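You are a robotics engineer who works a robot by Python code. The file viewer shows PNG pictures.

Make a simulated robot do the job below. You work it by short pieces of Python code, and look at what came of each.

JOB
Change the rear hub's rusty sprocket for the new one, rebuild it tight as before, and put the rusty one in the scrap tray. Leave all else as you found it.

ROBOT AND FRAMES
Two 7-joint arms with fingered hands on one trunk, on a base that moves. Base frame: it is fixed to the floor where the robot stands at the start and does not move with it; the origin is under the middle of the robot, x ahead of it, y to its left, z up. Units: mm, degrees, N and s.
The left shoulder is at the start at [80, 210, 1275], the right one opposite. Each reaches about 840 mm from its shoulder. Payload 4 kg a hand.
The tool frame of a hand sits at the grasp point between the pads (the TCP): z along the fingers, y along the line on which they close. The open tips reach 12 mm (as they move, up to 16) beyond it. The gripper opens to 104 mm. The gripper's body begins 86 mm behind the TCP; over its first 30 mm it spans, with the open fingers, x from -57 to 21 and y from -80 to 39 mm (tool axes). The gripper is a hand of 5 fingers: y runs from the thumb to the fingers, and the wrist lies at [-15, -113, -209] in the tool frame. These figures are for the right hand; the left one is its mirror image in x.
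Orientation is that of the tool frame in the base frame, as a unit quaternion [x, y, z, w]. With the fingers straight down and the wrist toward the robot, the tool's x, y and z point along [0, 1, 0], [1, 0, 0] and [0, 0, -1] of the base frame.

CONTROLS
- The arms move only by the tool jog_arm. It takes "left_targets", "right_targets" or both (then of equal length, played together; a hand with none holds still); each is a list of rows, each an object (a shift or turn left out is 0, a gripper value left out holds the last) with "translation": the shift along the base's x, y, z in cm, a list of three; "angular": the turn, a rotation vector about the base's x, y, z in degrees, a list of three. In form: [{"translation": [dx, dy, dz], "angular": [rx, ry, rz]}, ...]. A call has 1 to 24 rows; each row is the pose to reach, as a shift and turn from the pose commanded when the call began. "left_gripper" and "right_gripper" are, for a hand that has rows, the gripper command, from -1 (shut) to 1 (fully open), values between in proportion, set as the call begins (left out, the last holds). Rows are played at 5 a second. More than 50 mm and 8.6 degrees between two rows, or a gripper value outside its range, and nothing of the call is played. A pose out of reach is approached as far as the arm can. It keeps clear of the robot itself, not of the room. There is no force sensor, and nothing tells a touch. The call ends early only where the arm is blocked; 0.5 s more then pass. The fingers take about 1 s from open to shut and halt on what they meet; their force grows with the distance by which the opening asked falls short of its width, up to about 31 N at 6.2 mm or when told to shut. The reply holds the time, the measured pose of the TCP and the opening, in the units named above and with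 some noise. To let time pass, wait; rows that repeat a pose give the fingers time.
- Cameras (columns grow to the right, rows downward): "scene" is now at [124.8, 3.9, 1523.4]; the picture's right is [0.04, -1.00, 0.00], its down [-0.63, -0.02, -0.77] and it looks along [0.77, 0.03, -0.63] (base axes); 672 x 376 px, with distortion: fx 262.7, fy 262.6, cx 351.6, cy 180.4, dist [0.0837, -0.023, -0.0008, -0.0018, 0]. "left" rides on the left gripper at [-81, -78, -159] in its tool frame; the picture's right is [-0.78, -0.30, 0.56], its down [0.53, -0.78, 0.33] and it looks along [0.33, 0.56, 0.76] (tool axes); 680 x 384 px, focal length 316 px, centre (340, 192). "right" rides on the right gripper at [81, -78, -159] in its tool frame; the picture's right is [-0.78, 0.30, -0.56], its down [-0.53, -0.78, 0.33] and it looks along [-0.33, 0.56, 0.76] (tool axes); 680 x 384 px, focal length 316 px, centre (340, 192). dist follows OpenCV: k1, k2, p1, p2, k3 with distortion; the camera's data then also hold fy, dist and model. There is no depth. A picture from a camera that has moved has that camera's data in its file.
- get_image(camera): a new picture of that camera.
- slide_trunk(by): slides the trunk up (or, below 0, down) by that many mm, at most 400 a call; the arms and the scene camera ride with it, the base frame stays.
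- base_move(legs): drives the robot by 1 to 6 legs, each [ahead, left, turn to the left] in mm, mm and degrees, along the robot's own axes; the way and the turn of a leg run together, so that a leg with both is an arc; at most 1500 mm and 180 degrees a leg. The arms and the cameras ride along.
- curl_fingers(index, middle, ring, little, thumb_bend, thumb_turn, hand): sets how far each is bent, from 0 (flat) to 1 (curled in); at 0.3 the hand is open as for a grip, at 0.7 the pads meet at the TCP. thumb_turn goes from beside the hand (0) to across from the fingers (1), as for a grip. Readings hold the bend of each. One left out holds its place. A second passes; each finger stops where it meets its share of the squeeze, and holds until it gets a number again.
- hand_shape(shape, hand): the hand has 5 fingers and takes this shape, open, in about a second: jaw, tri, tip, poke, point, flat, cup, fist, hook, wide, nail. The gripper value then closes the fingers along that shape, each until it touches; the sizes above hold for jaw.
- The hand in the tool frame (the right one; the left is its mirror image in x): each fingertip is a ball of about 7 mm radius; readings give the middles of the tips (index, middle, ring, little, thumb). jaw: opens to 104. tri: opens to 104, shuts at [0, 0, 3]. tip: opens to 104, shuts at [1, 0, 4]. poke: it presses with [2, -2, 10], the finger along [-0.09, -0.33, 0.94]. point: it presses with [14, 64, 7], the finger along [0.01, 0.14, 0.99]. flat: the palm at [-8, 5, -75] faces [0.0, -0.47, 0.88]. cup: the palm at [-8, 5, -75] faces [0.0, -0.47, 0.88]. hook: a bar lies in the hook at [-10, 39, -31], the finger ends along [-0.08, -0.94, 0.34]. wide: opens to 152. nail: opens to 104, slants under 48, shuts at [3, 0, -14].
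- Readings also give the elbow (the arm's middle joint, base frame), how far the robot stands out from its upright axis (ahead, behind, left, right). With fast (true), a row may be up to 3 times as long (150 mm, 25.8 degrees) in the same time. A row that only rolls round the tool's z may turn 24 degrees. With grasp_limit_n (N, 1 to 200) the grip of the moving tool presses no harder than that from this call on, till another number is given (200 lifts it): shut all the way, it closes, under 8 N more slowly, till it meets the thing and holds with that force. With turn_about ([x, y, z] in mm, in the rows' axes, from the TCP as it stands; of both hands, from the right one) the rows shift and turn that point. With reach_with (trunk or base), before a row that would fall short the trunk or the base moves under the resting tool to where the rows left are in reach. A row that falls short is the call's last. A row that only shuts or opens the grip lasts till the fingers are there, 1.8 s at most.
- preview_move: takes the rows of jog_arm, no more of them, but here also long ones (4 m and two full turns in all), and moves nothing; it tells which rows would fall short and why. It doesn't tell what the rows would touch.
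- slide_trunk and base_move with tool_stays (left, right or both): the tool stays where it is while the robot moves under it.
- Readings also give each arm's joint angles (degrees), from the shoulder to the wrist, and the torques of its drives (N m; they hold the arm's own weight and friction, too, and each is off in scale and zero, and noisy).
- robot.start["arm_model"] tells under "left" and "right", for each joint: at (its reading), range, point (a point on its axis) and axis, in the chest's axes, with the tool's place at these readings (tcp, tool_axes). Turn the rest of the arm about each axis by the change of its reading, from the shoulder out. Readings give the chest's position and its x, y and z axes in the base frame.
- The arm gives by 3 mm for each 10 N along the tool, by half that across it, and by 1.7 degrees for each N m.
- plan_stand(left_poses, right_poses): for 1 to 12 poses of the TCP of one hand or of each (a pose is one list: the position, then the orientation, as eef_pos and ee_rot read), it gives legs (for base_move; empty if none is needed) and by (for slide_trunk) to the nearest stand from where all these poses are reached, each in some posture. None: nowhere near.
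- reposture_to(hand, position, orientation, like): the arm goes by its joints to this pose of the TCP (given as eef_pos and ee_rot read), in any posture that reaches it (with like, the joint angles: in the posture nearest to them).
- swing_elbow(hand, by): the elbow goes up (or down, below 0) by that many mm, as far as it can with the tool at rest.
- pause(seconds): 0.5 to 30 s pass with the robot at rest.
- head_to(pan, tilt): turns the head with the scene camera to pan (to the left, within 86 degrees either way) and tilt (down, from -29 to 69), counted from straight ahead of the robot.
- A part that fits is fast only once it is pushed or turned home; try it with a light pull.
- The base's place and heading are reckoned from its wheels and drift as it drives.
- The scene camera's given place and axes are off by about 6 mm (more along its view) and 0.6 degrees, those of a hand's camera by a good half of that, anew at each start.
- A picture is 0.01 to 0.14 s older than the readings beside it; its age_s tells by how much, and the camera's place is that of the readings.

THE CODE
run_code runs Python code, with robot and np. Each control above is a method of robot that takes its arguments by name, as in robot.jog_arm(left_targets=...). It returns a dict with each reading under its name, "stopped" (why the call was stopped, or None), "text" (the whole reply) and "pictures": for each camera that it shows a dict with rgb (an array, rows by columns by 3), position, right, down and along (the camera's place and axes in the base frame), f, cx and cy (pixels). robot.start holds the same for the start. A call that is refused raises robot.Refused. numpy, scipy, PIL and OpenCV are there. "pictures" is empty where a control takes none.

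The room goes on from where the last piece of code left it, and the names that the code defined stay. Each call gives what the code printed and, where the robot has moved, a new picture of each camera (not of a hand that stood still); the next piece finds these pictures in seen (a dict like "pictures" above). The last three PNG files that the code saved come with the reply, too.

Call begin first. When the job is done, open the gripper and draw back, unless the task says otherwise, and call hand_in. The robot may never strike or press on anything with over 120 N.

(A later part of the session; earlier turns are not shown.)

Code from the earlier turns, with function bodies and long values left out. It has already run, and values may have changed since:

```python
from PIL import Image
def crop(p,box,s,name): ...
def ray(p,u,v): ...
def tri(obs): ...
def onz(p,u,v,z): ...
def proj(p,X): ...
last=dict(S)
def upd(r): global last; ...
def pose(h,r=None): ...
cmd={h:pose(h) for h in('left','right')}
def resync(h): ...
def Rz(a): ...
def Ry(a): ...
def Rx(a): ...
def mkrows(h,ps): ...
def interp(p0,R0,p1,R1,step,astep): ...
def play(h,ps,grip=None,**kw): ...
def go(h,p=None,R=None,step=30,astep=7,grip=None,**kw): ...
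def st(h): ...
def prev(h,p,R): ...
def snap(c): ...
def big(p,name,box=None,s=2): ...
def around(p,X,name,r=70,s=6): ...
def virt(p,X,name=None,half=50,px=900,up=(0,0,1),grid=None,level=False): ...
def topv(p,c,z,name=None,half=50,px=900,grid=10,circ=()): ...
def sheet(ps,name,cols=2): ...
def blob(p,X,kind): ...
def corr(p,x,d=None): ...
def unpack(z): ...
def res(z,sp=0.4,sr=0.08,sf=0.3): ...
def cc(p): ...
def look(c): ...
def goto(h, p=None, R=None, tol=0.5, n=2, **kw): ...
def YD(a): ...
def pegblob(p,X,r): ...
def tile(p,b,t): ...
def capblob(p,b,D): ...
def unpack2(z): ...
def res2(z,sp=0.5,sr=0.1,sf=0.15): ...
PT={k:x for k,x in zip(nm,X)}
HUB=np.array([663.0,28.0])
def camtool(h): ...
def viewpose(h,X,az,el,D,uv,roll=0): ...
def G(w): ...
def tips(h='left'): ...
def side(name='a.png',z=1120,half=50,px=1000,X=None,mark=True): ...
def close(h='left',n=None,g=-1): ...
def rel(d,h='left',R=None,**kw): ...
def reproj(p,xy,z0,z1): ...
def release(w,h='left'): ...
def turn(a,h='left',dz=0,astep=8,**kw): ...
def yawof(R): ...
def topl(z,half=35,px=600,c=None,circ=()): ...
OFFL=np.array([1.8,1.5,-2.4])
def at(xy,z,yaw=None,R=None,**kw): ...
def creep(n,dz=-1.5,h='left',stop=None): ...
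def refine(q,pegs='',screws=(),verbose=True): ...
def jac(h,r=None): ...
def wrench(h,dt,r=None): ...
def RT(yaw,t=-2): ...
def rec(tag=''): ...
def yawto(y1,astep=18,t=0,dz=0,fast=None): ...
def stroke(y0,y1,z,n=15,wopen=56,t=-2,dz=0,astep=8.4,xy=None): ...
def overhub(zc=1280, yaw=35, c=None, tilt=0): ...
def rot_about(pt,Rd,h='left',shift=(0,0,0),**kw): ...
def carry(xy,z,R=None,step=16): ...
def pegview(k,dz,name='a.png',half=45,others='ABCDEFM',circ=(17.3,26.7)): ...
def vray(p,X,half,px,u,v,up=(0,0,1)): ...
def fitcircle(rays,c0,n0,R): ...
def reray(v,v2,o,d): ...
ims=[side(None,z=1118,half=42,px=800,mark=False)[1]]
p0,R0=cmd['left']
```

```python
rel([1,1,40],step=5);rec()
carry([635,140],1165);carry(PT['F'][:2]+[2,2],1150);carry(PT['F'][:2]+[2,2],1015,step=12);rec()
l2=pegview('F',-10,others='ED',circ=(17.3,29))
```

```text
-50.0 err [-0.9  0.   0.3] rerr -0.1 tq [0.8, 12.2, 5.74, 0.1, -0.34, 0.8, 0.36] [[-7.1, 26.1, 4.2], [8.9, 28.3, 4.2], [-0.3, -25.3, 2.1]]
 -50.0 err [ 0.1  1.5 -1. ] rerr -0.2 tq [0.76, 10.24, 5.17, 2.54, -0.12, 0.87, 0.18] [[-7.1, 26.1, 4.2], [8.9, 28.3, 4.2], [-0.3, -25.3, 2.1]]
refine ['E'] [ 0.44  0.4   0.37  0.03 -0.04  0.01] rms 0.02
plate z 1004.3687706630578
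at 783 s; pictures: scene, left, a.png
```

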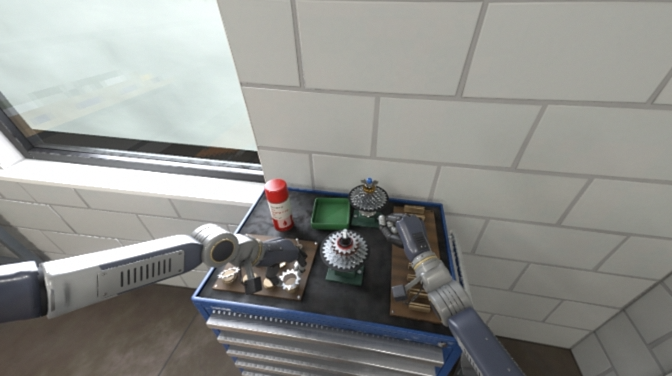

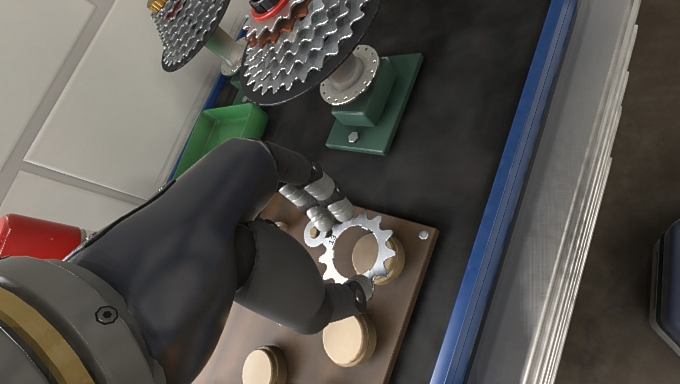

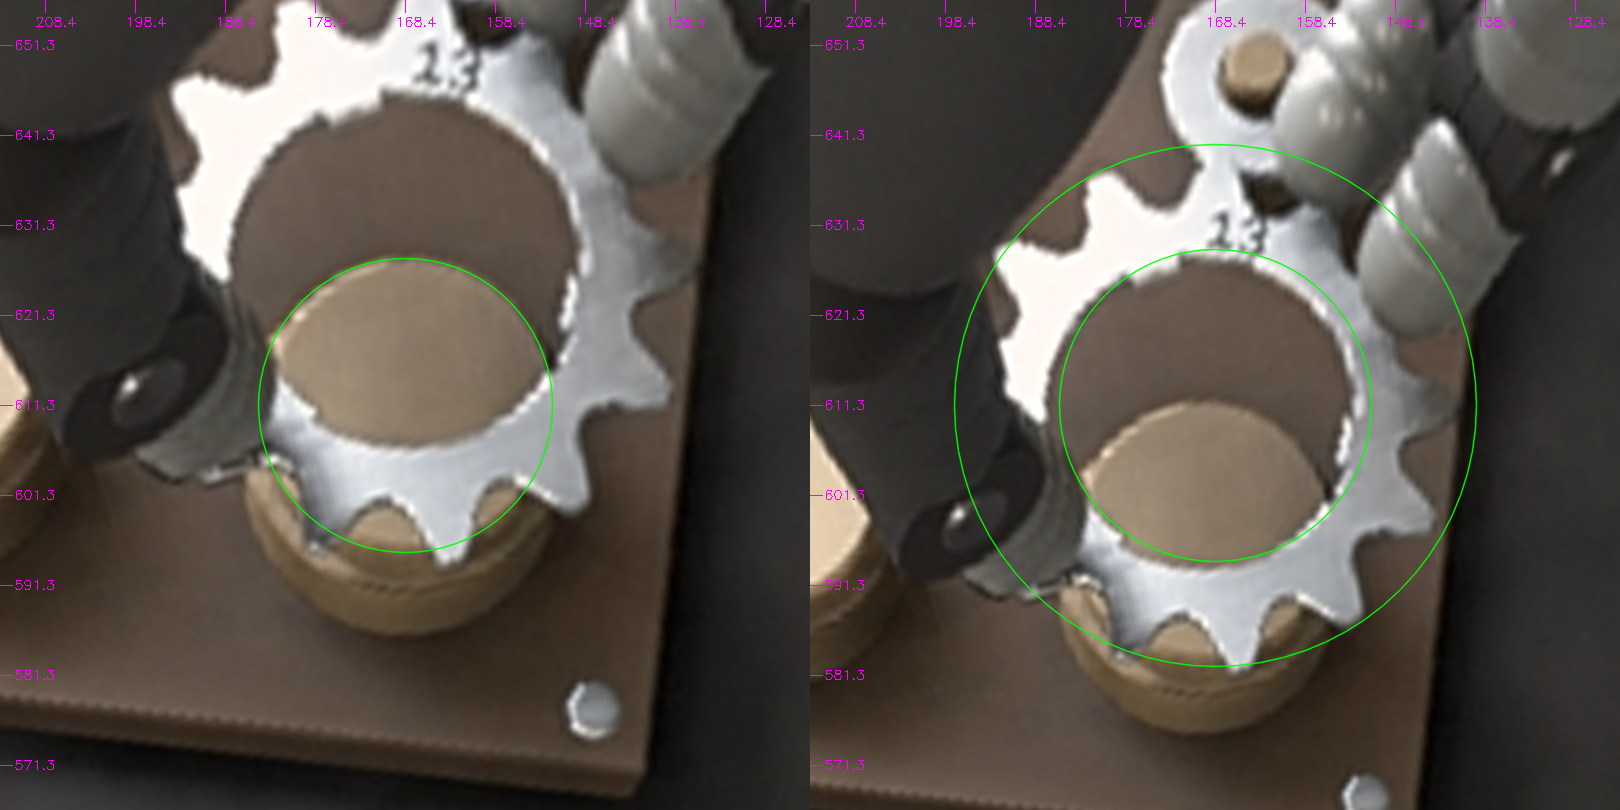

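```python
rel([0.6,-1.3,-19.5],step=5);rec()
l=look('left');topv(l,PT['F'][:2],982,'a.png',half=25,px=800,grid=5,circ=(16.3,));
```

```text
-50.0 err [-0.6  0.2 -0.7] rerr -0.4 tq [0.85, 11.37, 5.11, 2.89, -0.15, 0.92, 0.34] [[-7.1, 26.1, 4.2], [8.9, 28.3, 4.2], [-0.3, -25.3, 2.1]]
at 784 s; pictures: scene, left, a.png
```

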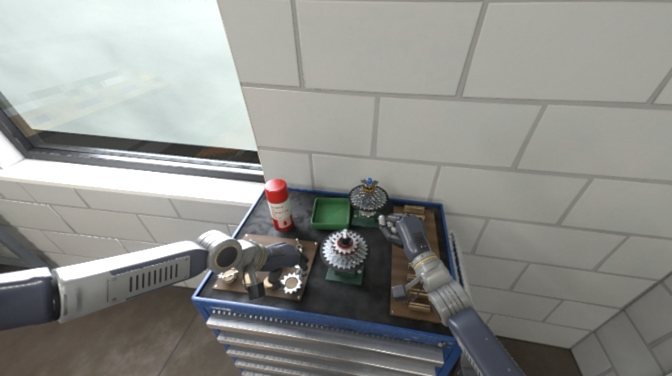

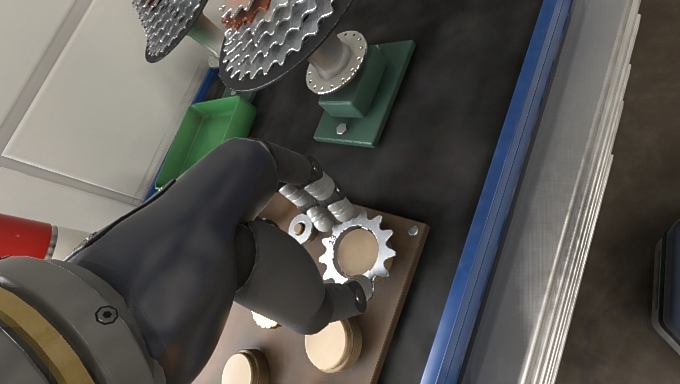

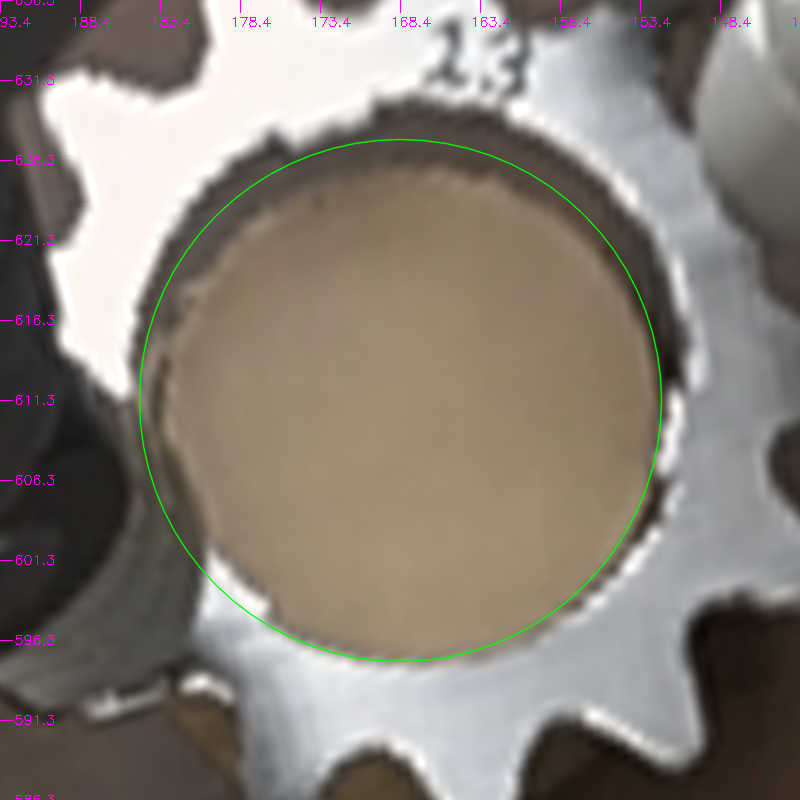

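```python
rel([0.3,0,0]);creep(6,-1.25);rec()
l=look('left');topv(l,PT['F'][:2],980,'a.png',half=35,px=700,grid=5,circ=(16.3,));
```

```text
z 993.8 cmd 994.2 err [-0.5  1.1 -0.5] tq [0.02, 10.56, 5.08, 2.3, -0.1, 0.94] w 39.5
z 993.5 cmd 993.0 err [-0.4  0.8  0.5] tq [-0.62, 10.4, 4.88, 2.51, -0.08, 0.8] w 39.5
z 992.5 cmd 991.8 err [-0.8  0.1  0.7] tq [0.48, 10.1, 4.44, 1.76, -0.24, 0.65] w 39.8
z 992.4 cmd 990.5 err [-0.8  0.   1.9] tq [0.48, 9.15, 3.72, 1.32, -0.34, 0.57] w 39.9
z 992.3 cmd 989.2 err [-0.5 -0.1  3. ] tq [-0.31, 8.86, 3.35, 0.66, -0.38, 0.46] w 40.1
z 992.2 cmd 988.0 err [-0.4 -0.3  4.2] tq [0.43, 8.14, 2.07, 1.15, -0.6, 0.49] w 40.1
 -50.0 err [-0.4 -0.3  4.2] rerr -0.1 tq [0.43, 8.14, 2.07, 1.15, -0.6, 0.49, 0.13] [[-8.9, 25.2, 4.0], [8.9, 28.3, 4.2], [-1.8, -26.2, 1.6]]
at 787 s; pictures: scene, a.png
```

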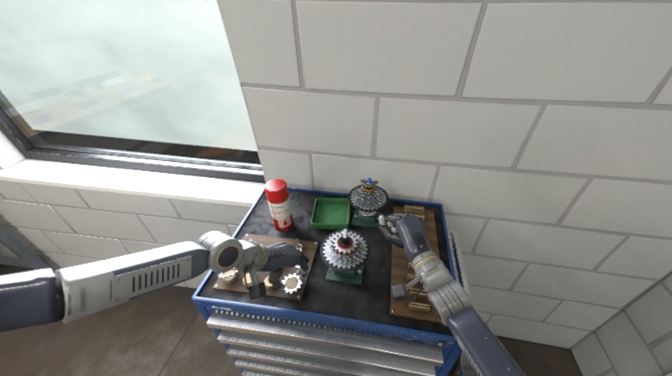

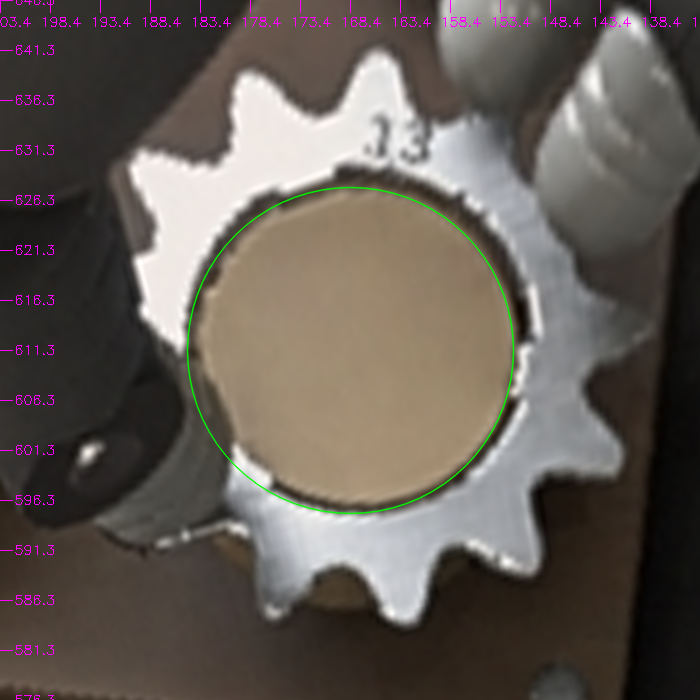

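```python
rel([0,0,2.6]);rec()
def spiral(rmax=1.5,turns=2,n=22,h='left'):
    p0,R0=cmd[h]
    ps=[(p0+rmax*min(1,(i+2)/(n*0.7))*np.array([np.cos(2*np.pi*turns*i/n),np.sin(2*np.pi*turns*i/n),0]),R0) for i in range(n)]+[(p0,R0)]
    return play(h,ps)
spiral(1.5);rec();creep(2,-1);
l=look('left');topv(l,PT['F'][:2],980,'a.png',half=35,px=700,grid=5,circ=(16.3,));
```

```text
-50.0 err [-0.4 -0.4  1.7] rerr -0.2 tq [-0.89, 10.22, 4.04, 2.14, -0.26, 0.91, 0.22] [[-8.9, 25.2, 4.0], [8.9, 28.3, 4.2], [-1.8, -26.2, 1.6]]
 -50.0 err [ 0.1 -0.9  1.6] rerr -0.2 tq [0.1, 9.3, 3.01, 2.36, -0.3, 0.4, 0.24] [[-8.9, 25.2, 4.0], [8.5, 27.2, 3.2], [-1.8, -26.2, 1.6]]
z 992.3 cmd 989.6 err [ 0.  -0.8  2.7] tq [-0.01, 8.58, 3.35, 1.98, -0.26, 0.33] w 40.1
z 992.2 cmd 988.6 err [ 0.1 -0.8  3.6] tq [-0.43, 7.73, 1.91, 1.15, -0.35, 0.14] w 40.2
at 793 s; pictures: scene, a.png
```

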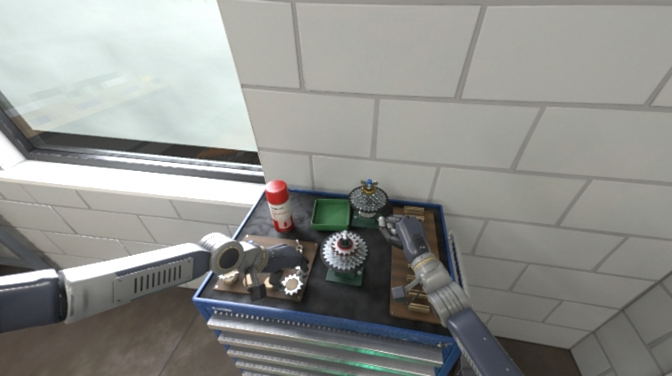

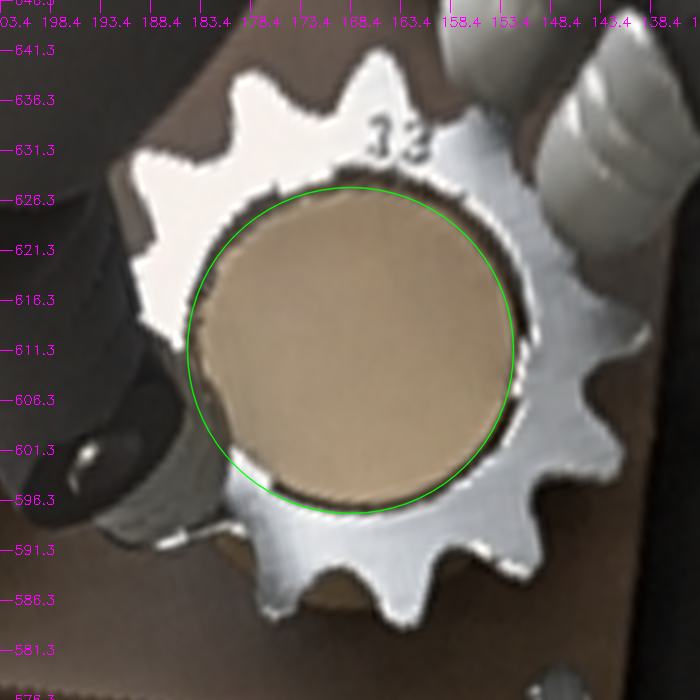

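```python
rel([0,0,3.8],step=1.3);rec();release(48);release(64);rel([0,0,25],step=6)
l=look('left');a=topv(l,PT['F'][:2],982.4,half=35,px=700,grid=5,circ=(17.3,))
rel([0,0,60]);at([640,150],1185)
p,R=overhub(1255,0);p[:2]+=[8,12]
at(p,1185,R=R);at(p,p[2],step=15)
l=look('left');T1=l;print(l['position']);topv(l,HUB,1099.7,'b.png',half=36,px=1008,grid=10,circ=(17,));Image.fromarray(a).save('a.png')
```

```text
-50.0 err [ 0.1 -0.8 -0.1] rerr -0.1 tq [-0.93, 10.19, 4.69, 2.74, -0.13, 0.93, 0.21] [[-8.9, 25.2, 4.0], [8.6, 27.4, 3.9], [-1.8, -26.2, 1.6]]
[ 655.1    28.17 1257.21]
at 804 s; pictures: scene, left, b.png, a.png
```

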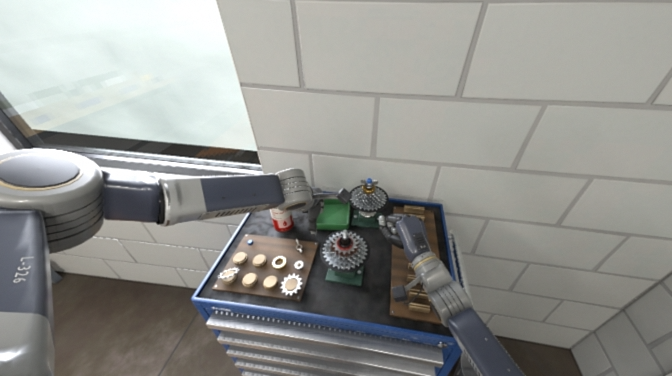

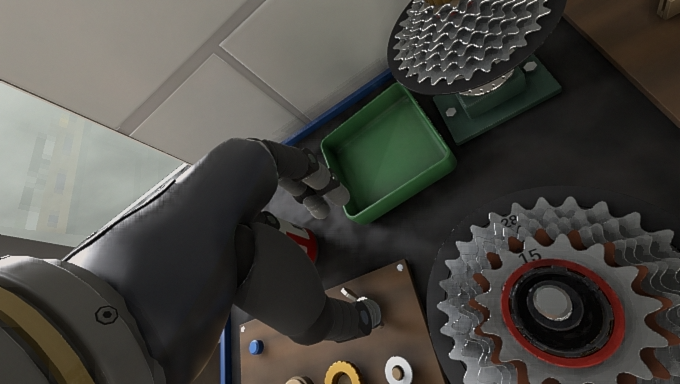

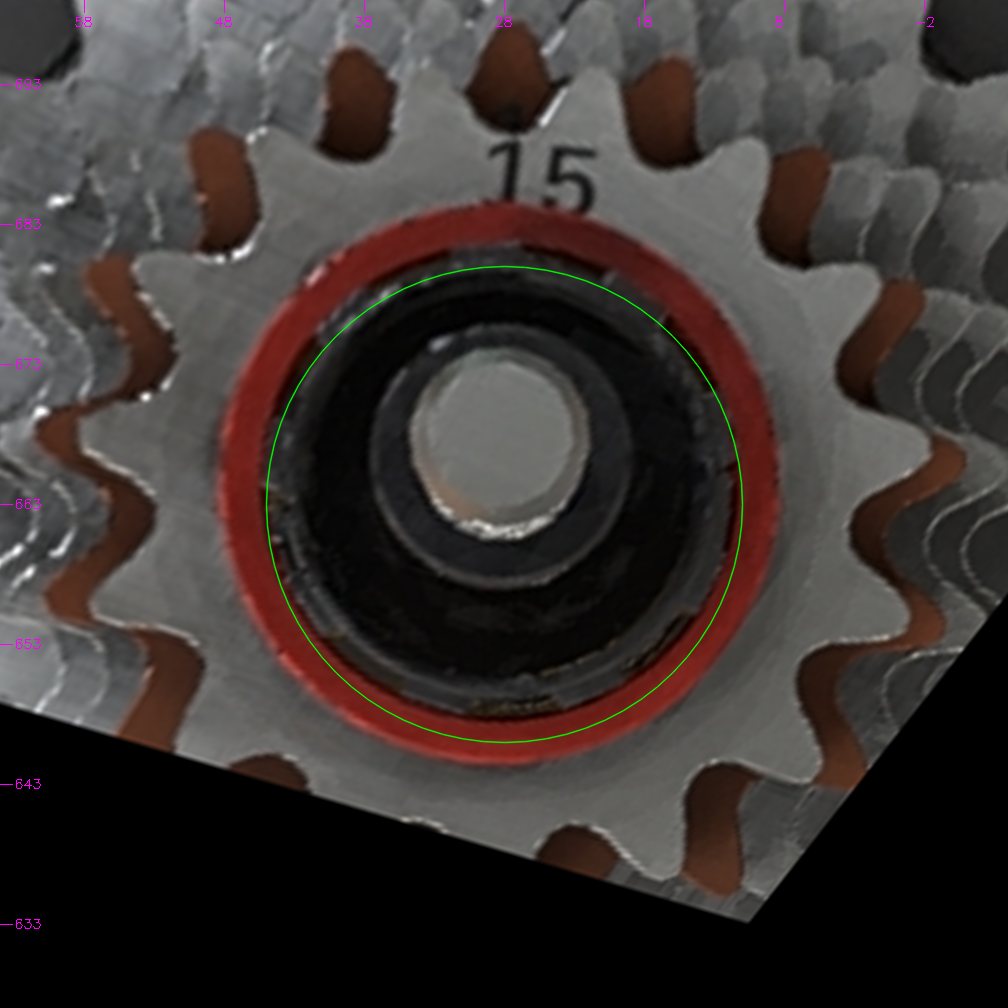

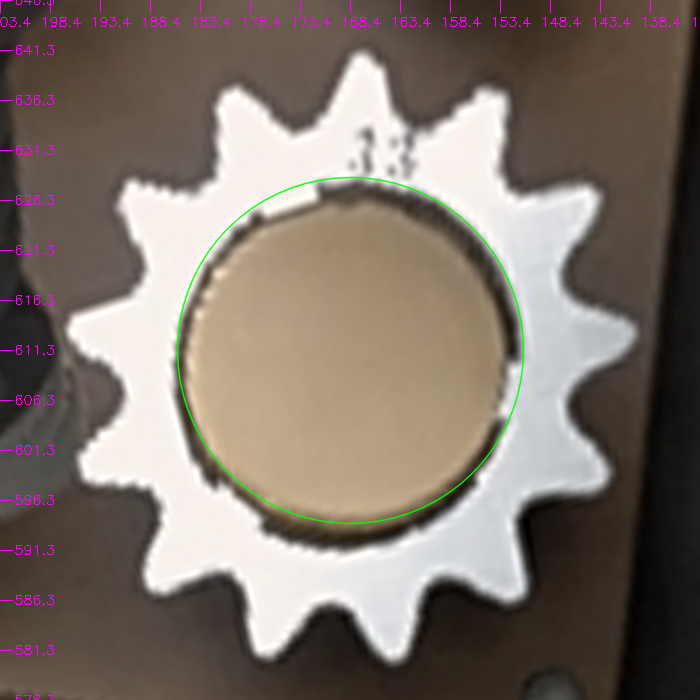

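```python
rel([0,0,80]);upd(robot.hand_shape(shape='nail',hand='left'))
def place(tp,wp,R=None,**kw):
    R=cmd['left'][1] if R is None else R
    p=np.array(wp,float)-R.apply(tp);return at(p,p[2],R=R,**kw)
def tpt(tp):
    p,R=pose('left');return (p+R.apply(tp)).round(1)
NP=np.array([-1,1.2,-6.7]);RN=YD(-50)*Ry(-20)
place(NP,[*HUB,1175],RN,grip=G(46),astep=8);place(NP,[*HUB,1125],step=12);rec()
ims=[side(None,z=1115,half=45,px=600)[1]]
place(NP,[*HUB,1098],step=5);rec();print(tpt(NP));ims.append(side(None,z=1105,half=45,px=600)[1]);ims.append(topl(1098,half=40))
Image.fromarray(np.hstack(ims)).save('a.png')
```

```text
-50.0 err [-2.2 -0.1  0.3] rerr -0.1 tq [0.29, 13.4, 5.89, 2.36, 0.28, 0.64, 0.22] [[-1.9, 29.2, -13.6], [9.0, -3.3, -47.0], [-0.5, -31.0, -15.1]]
 -50.0 err [-0.1 -0.2  0.2] rerr -0.1 tq [0.72, 12.82, 5.18, 2.71, 0.18, 0.74, 0.26] [[-1.9, 29.2, -13.6], [9.0, -3.3, -47.0], [-0.5, -31.0, -15.1]]
[ 662.9   27.9 1098.2]
at 812 s; pictures: scene, left, a.png
```

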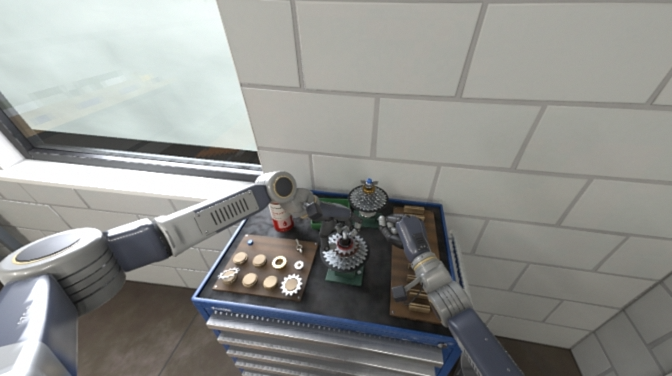

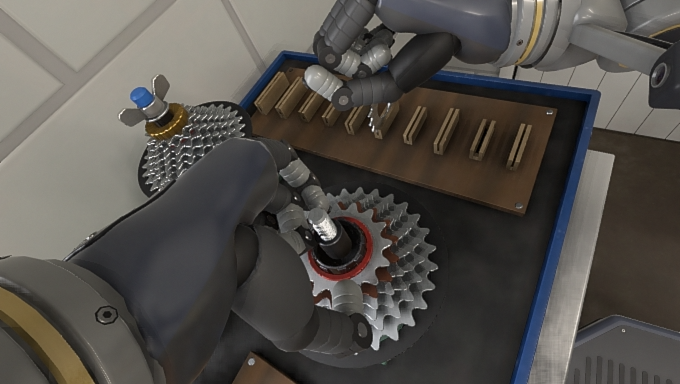

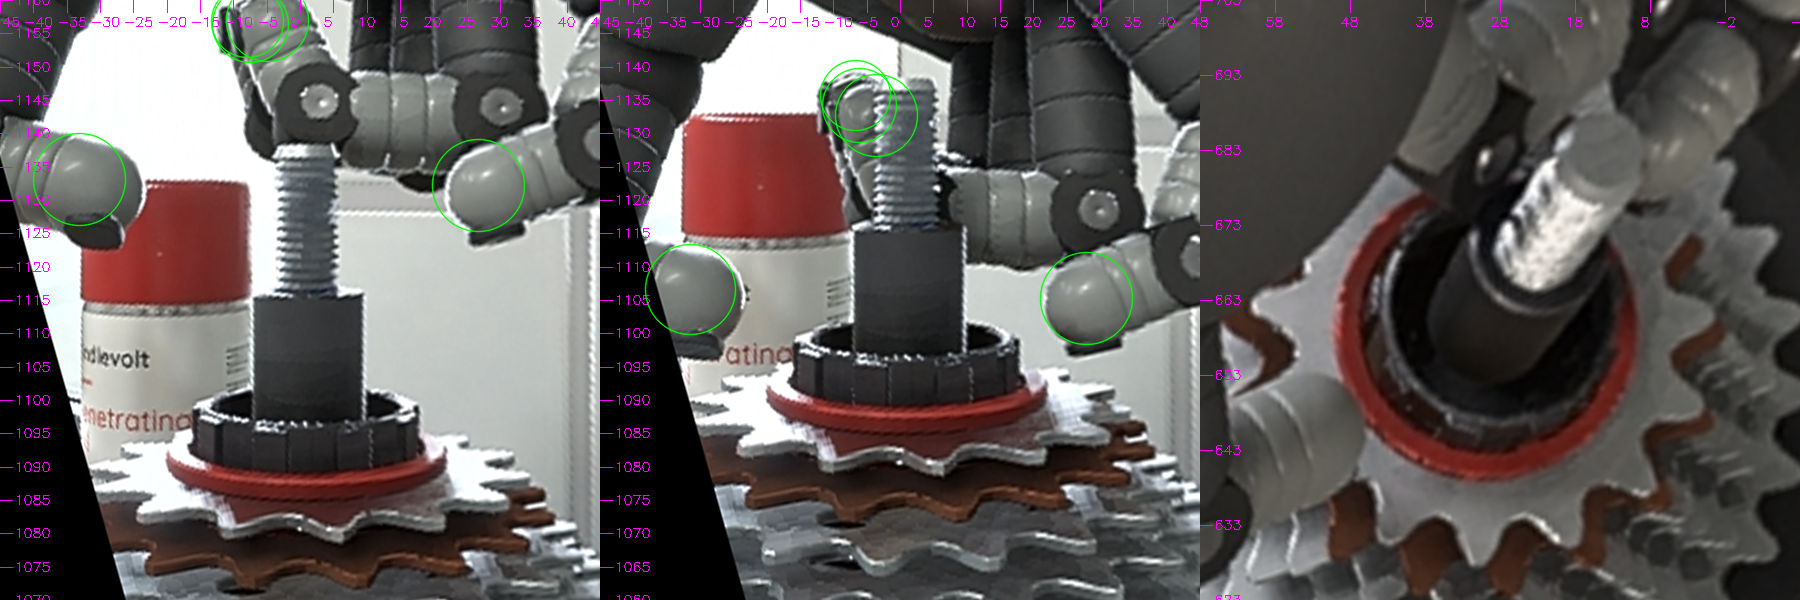

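```python
yt=YD(-50).apply([0,1,0]);rel(yt*1.8+[0,0,-4],step=2);creep(3,-1.1)
ims=[side(None,z=1105,half=40,px=600,mark=False)[1]]
close(n=5);rec();ims.append(side(None,z=1105,half=40,px=600,mark=False)[1])
rel([0,0,5],step=2.5);rec();ims.append(side(None,z=1105,half=40,px=600,mark=False)[1])
Image.fromarray(np.hstack(ims)).save('a.png')
```

```text
z 1085.9 cmd 1086.3 err [ 0.2  0.4 -0.4] tq [-0.16, 12.73, 5.56, 2.37, 0.33, 0.62] w 45.7
z 1085.5 cmd 1085.2 err [-0.3  0.2  0.3] tq [0.61, 13.09, 5.19, 2.55, 0.15, 0.55] w 45.7
z 1085.5 cmd 1084.1 err [-0.1  0.2  1.4] tq [0.09, 12.31, 4.66, 2.09, 0.16, 0.41] w 45.9
closed w 36.0 tips [[-2.5, 24.4, -14.4], [9.0, -2.9, -52.4]] [-2.5, -27.0, -14.7]
 -50.0 err [ 0.3 -0.3  2.1] rerr -0.1 tq [0.11, 12.71, 4.72, 2.18, 0.1, 0.49, 0.16] [[-2.5, 24.4, -14.4], [9.0, -2.9, -52.4], [-2.5, -27.0, -14.7]]
 -50.0 err [ 0.1 -0.1  1.7] rerr 0.1 tq [-0.94, 11.88, 5.21, 3.41, 0.66, 0.67, 0.29] [[-2.5, 24.4, -14.4], [9.0, -2.9, -52.4], [-2.5, -27.0, -14.7]]
at 818 s; pictures: scene, left, a.png
```

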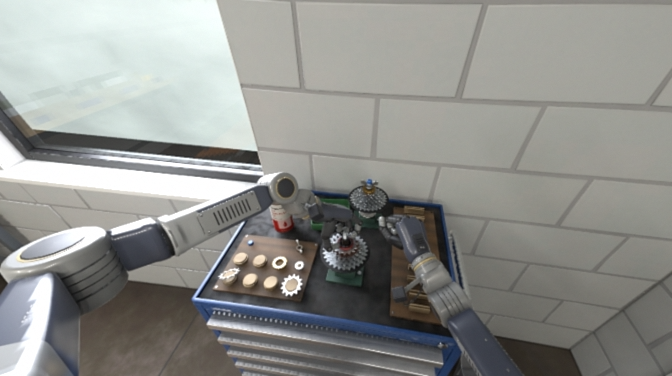

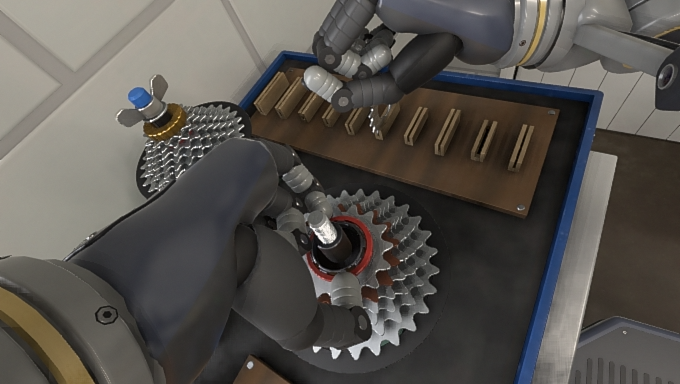

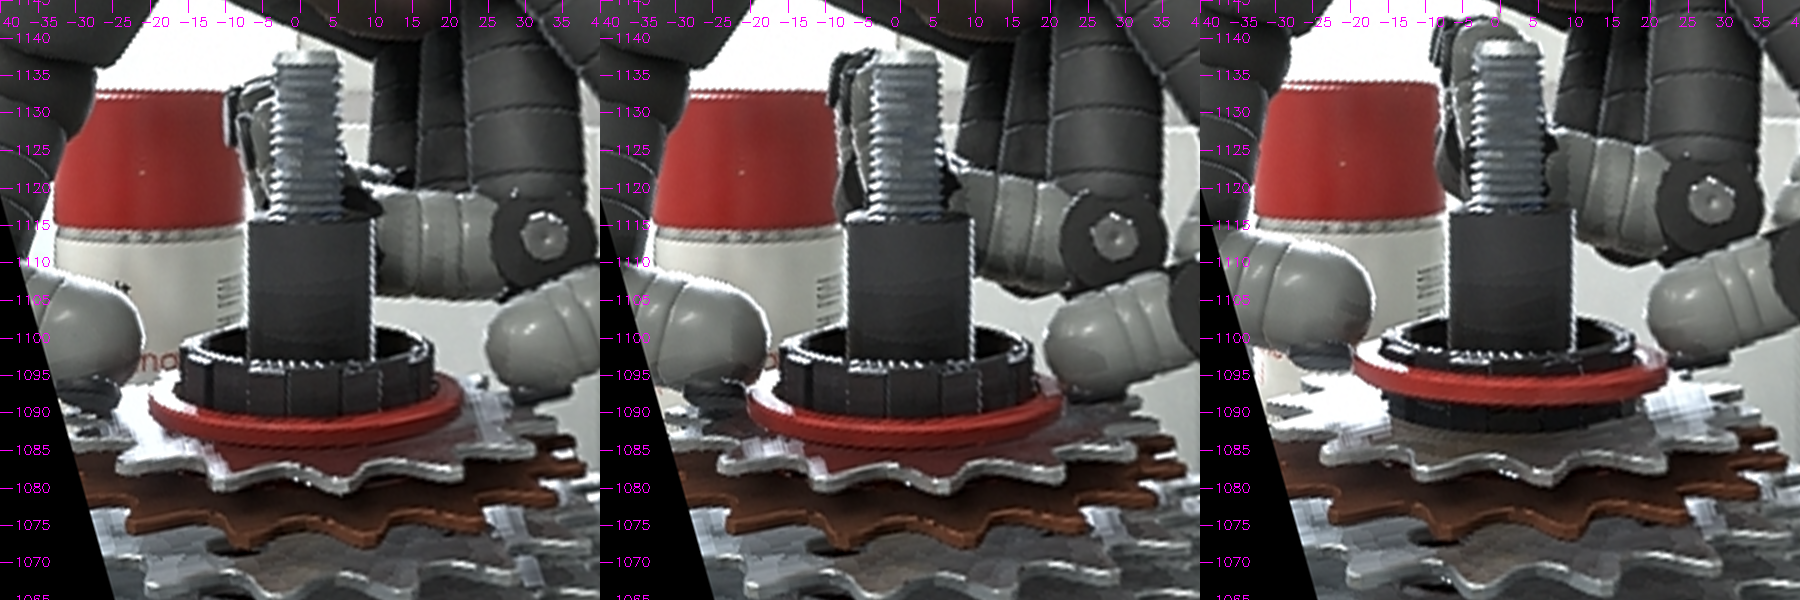

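```python
rel([0,0,17],step=3);rec();ims=[side(None,z=1115,half=35,px=600,mark=False)[1]]
p0,R0=cmd['left']
play('left',[(p0+[0,0,d],R0) for d in (6,0,6,0)]+[(p0+[d,0,0],R0) for d in (2,-2,2,0)]);upd(robot.pause(seconds=4));rec()
ims.append(side(None,z=1115,half=35,px=600,mark=False)[1]);print(tpt(NP))
ims.append(topl(tpt(NP)[2]+1,half=35,circ=(17.4,21)))
Image.fromarray(np.hstack(ims)).save('a.png')
```

```text
-50.0 err [-0.2 -1.3 -0.4] rerr 0.0 tq [0.55, 13.68, 5.8, 2.39, 0.35, 0.57, 0.21] [[-2.5, 24.4, -14.4], [8.6, -3.6, -53.7], [-1.2, -26.9, -15.1]]
 -50.0 err [ 0.5 -0.1  0.6] rerr 0.0 tq [0.37, 12.57, 5.6, 2.31, 0.28, 0.64, 0.25] [[-2.5, 24.4, -14.4], [8.6, -3.6, -53.7], [-1.2, -26.9, -15.1]]
[ 664.7   26.6 1113.3]
at 826 s; pictures: scene, left, a.png
```

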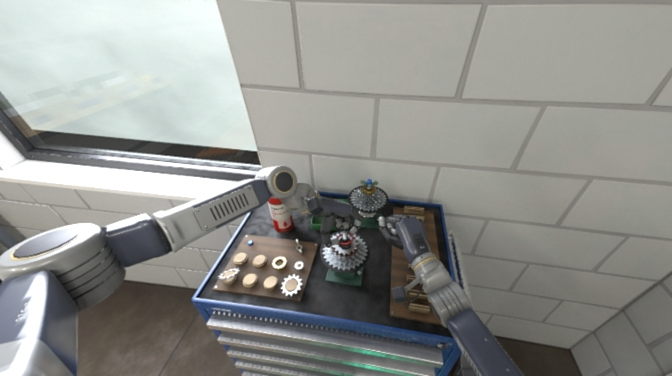

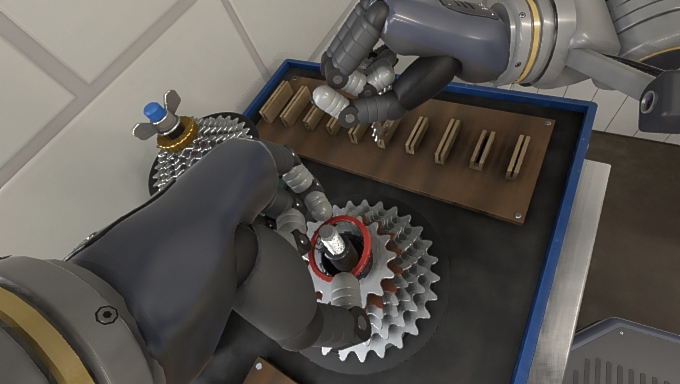

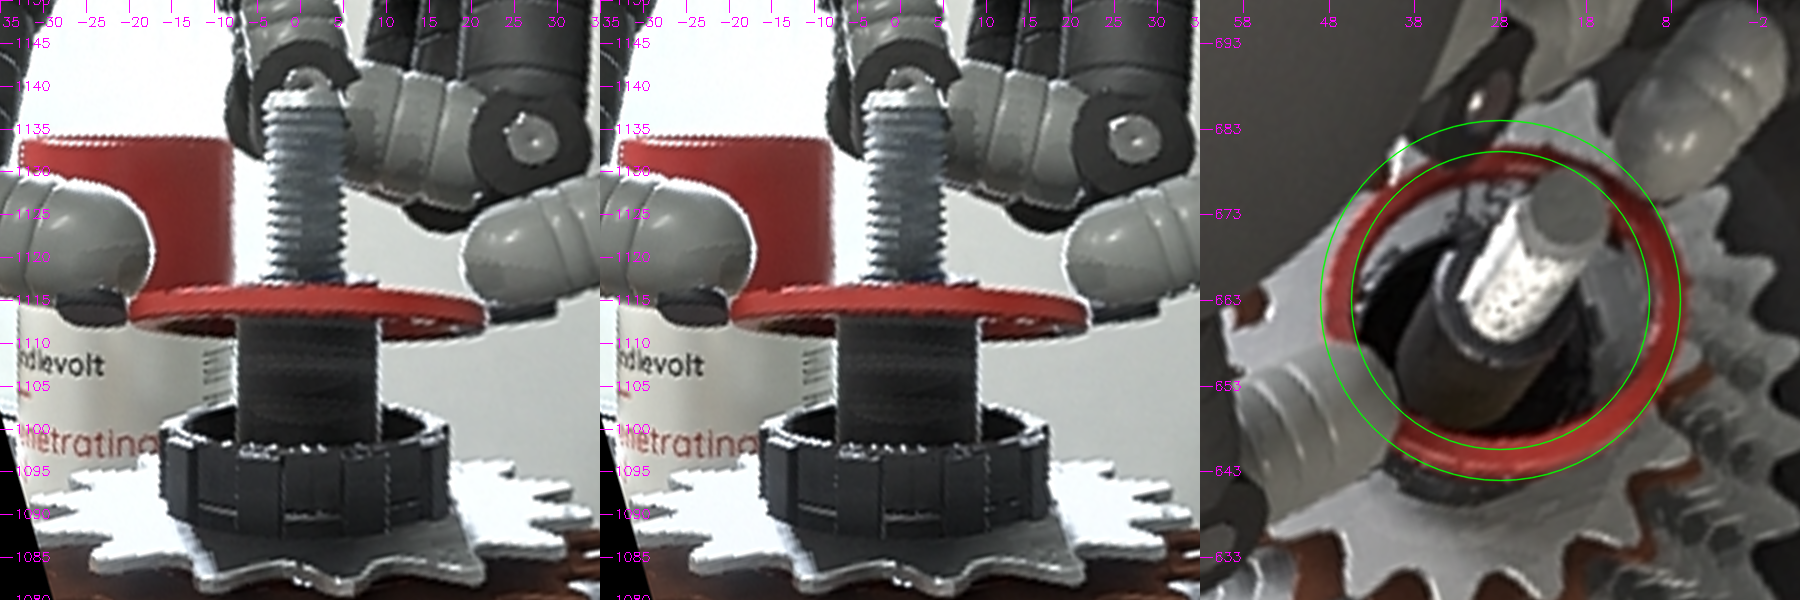

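```python
rel([0,0,36],step=5)
RN2=YD(-50)*Ry(-8)
place(NP,[*HUB,1150],RN2,astep=3);rec()
q,a=side(None,z=1145,half=35,px=600,mark=False);Image.fromarray(a).save('b.png')
rel([0,0,15]);place(NP,[640,220,1165],step=16);place(NP,[*PT['D'][:2],1100],step=16);place(NP,[*PT['D'][:2],1003],step=12);rec()
l2=pegview('D',tpt(NP)[2]+1.5-pose('left')[0][2],others='EB',circ=(17.4,21))
```

```text
-50.0 err [-0.5 -0.4 -0.1] rerr 0.0 tq [-0.05, 12.63, 5.76, 1.02, -0.03, 0.78, 0.3] [[-2.5, 24.4, -14.4], [8.6, -3.6, -53.7], [-1.2, -26.9, -15.1]]
 -50.0 err [-0.7  0.3 -1.4] rerr -0.0 tq [0.05, 12.08, 4.73, 3.46, 0.31, 0.43, 0.29] [[-2.5, 24.4, -14.4], [8.6, -3.6, -53.7], [-1.2, -26.9, -15.1]]
refine ['E', 'B'] [-1.35 -0.16  2.63  0.08 -0.16 -0.72] rms 0.63
plate z 1005.7258752324876
at 837 s; pictures: scene, left, b.png, a.png
```

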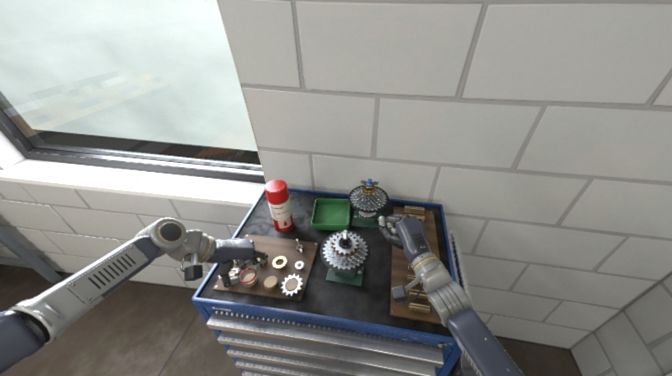

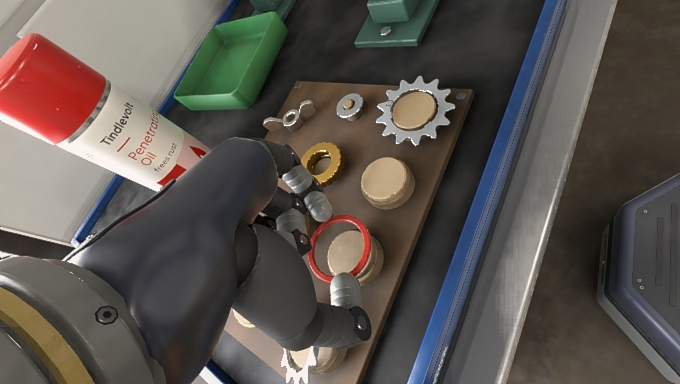

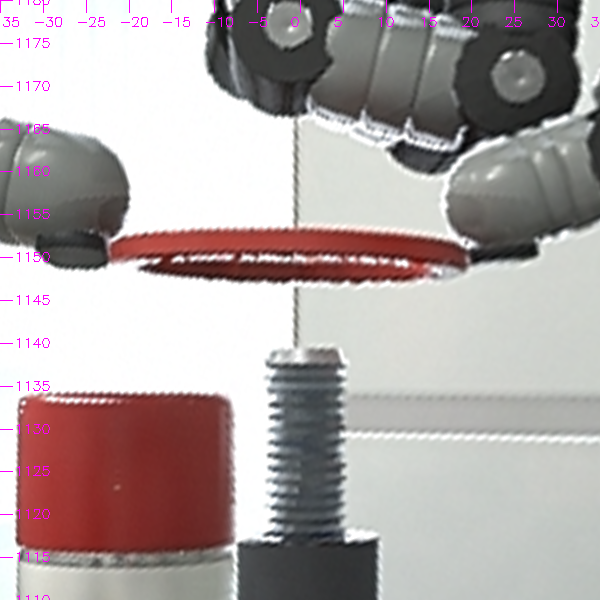

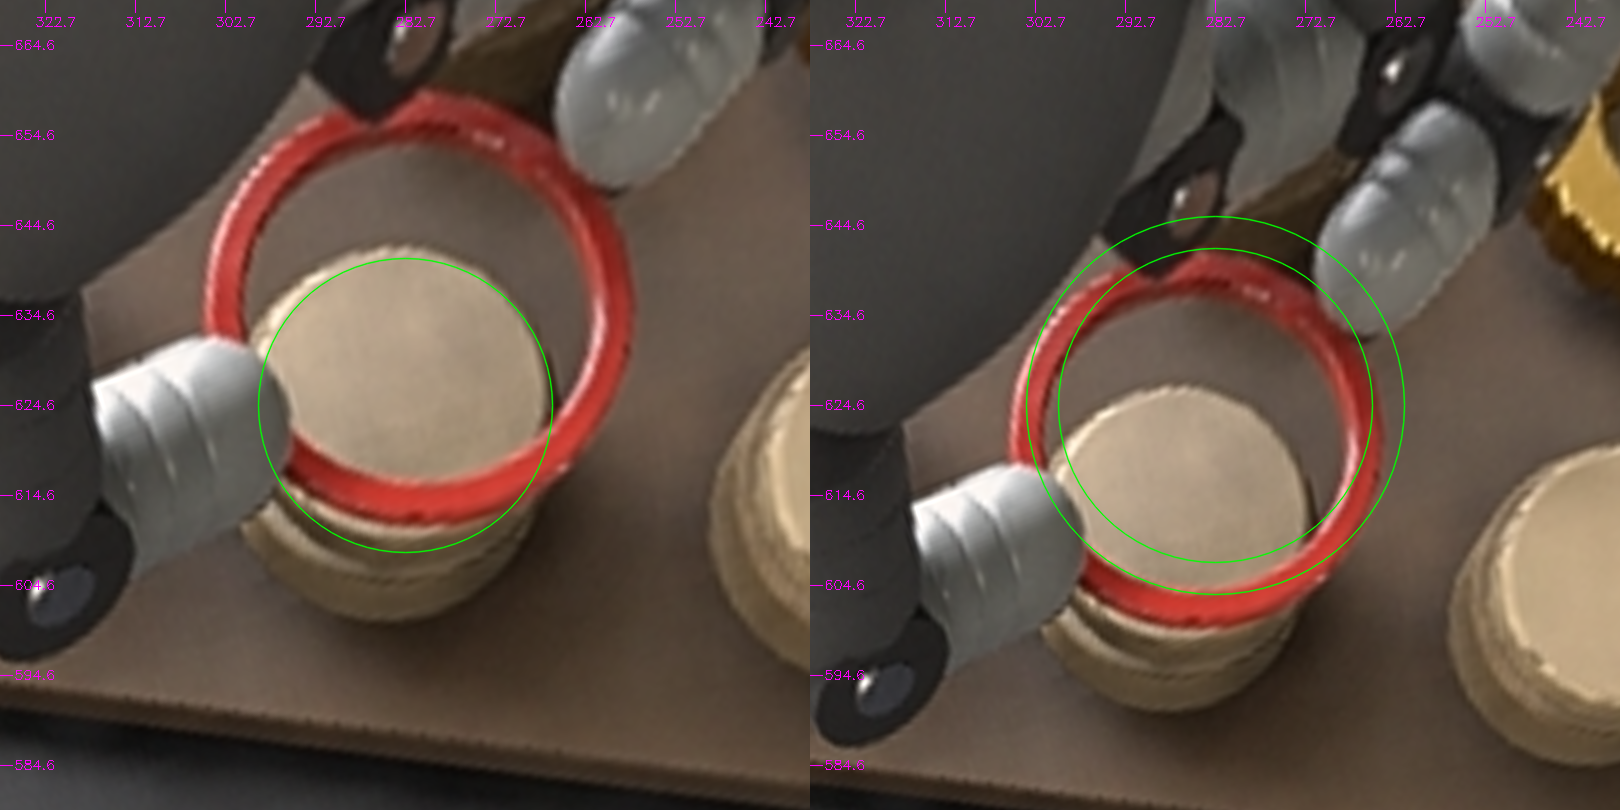

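```python
rel([3.3,-1.2,-17],step=5);rec();print(tpt(NP))
l=look('left');topv(l,PT['D'][:2],982,'a.png',half=25,px=800,grid=5,circ=(16.3,));print(l['position'])
```

```text
-50.0 err [-0.4 -0.5 -0.1] rerr -0.0 tq [0.74, 11.78, 4.76, 3.56, 0.31, 0.42, 0.24] [[-2.5, 24.4, -14.4], [8.6, -3.6, -53.7], [-1.2, -26.9, -15.1]]
[627.5 281.1 985.9]
[ 527.98  306.01 1149.24]
at 838 s; pictures: scene, left, a.png
```

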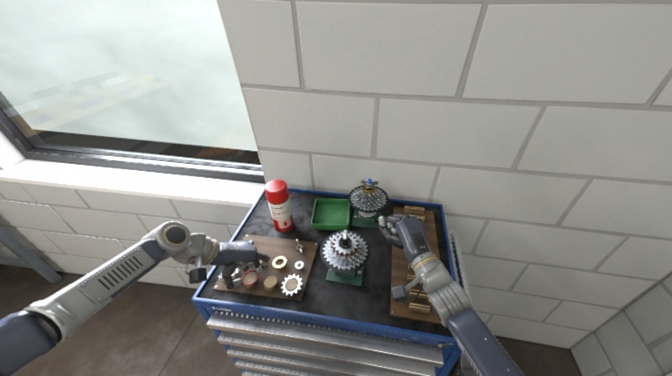

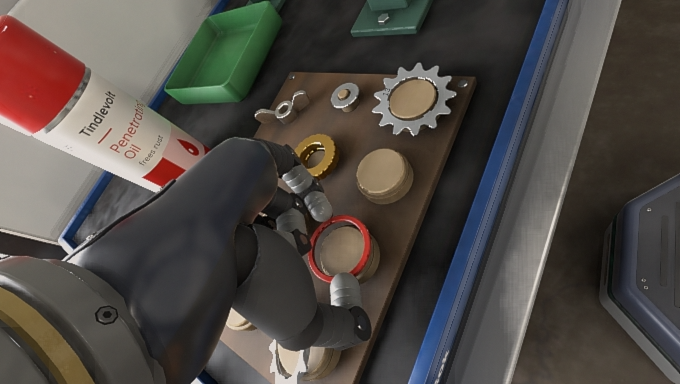

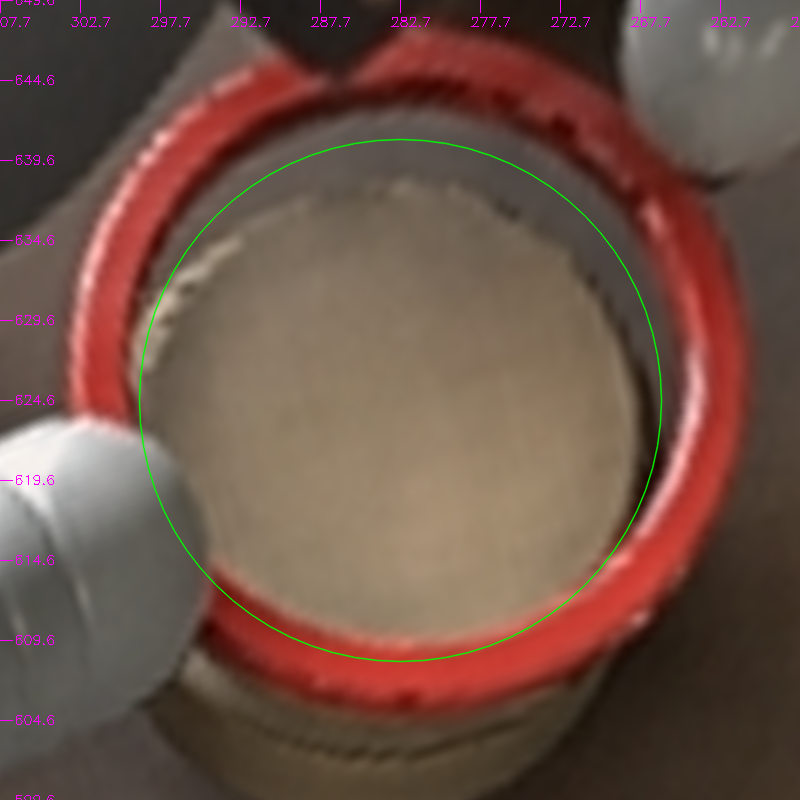

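```python
def creep(n,dz=-1.2,h='left',thr=2.0):
    e0=[];out=[]
    for i in range(n):
        rel([0,0,dz],h);p=pose(h)[0];e=(p-cmd[h][0]+OFFL);tq=last[h+'_joint torques']
        print('z %.1f cmd %.1f err'%(p[2],cmd[h][0][2]-OFFL[2]),e.round(1),'tq',tq[1:6],'w',last[h+'_width'])
        out.append((e[2],tq[1]+tq[2]))
        if i>=1 and (out[-1][1]<np.mean([o[1] for o in out[:2]])-thr): print('contact');break
rel([-1.2,0.8,0]);creep(8,-1.15)
l=look('left');topv(l,PT['D'][:2],980,'a.png',half=30,px=700,grid=5,circ=(16.3,));print(tpt(NP))
```

```text
z 979.4 cmd 978.1 err [ 0.6 -0.2  1.3] tq [11.25, 5.32, 3.09, 0.35, 0.39] w 35.7
z 975.6 cmd 976.9 err [-0.7 -0.4 -1.3] tq [11.47, 5.14, 3.4, 0.33, 0.38] w 35.7
z 975.1 cmd 975.8 err [ 1.7 -0.5 -0.7] tq [11.06, 4.82, 2.96, 0.45, 0.26] w 35.7
z 974.4 cmd 974.6 err [-1.1  0.3 -0.2] tq [10.89, 4.87, 3.61, 0.31, 0.39] w 35.7
z 972.9 cmd 973.5 err [-0.2  0.1 -0.6] tq [11.2, 5.13, 3.15, 0.31, 0.4] w 35.7
z 972.5 cmd 972.3 err [-0.7 -1.3  0.2] tq [11.58, 4.52, 3.44, 0.3, 0.35] w 35.7
z 972.3 cmd 971.2 err [-0.7 -1.   1.1] tq [11.04, 4.34, 2.86, 0.21, 0.31] w 35.9
z 972.3 cmd 970.0 err [-0.2  0.3  2.3] tq [10.54, 3.99, 2.87, 0.13, 0.32] w 36.5
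contact
[626.4 282.7 979.1]
at 842 s; pictures: scene, left, a.png
```

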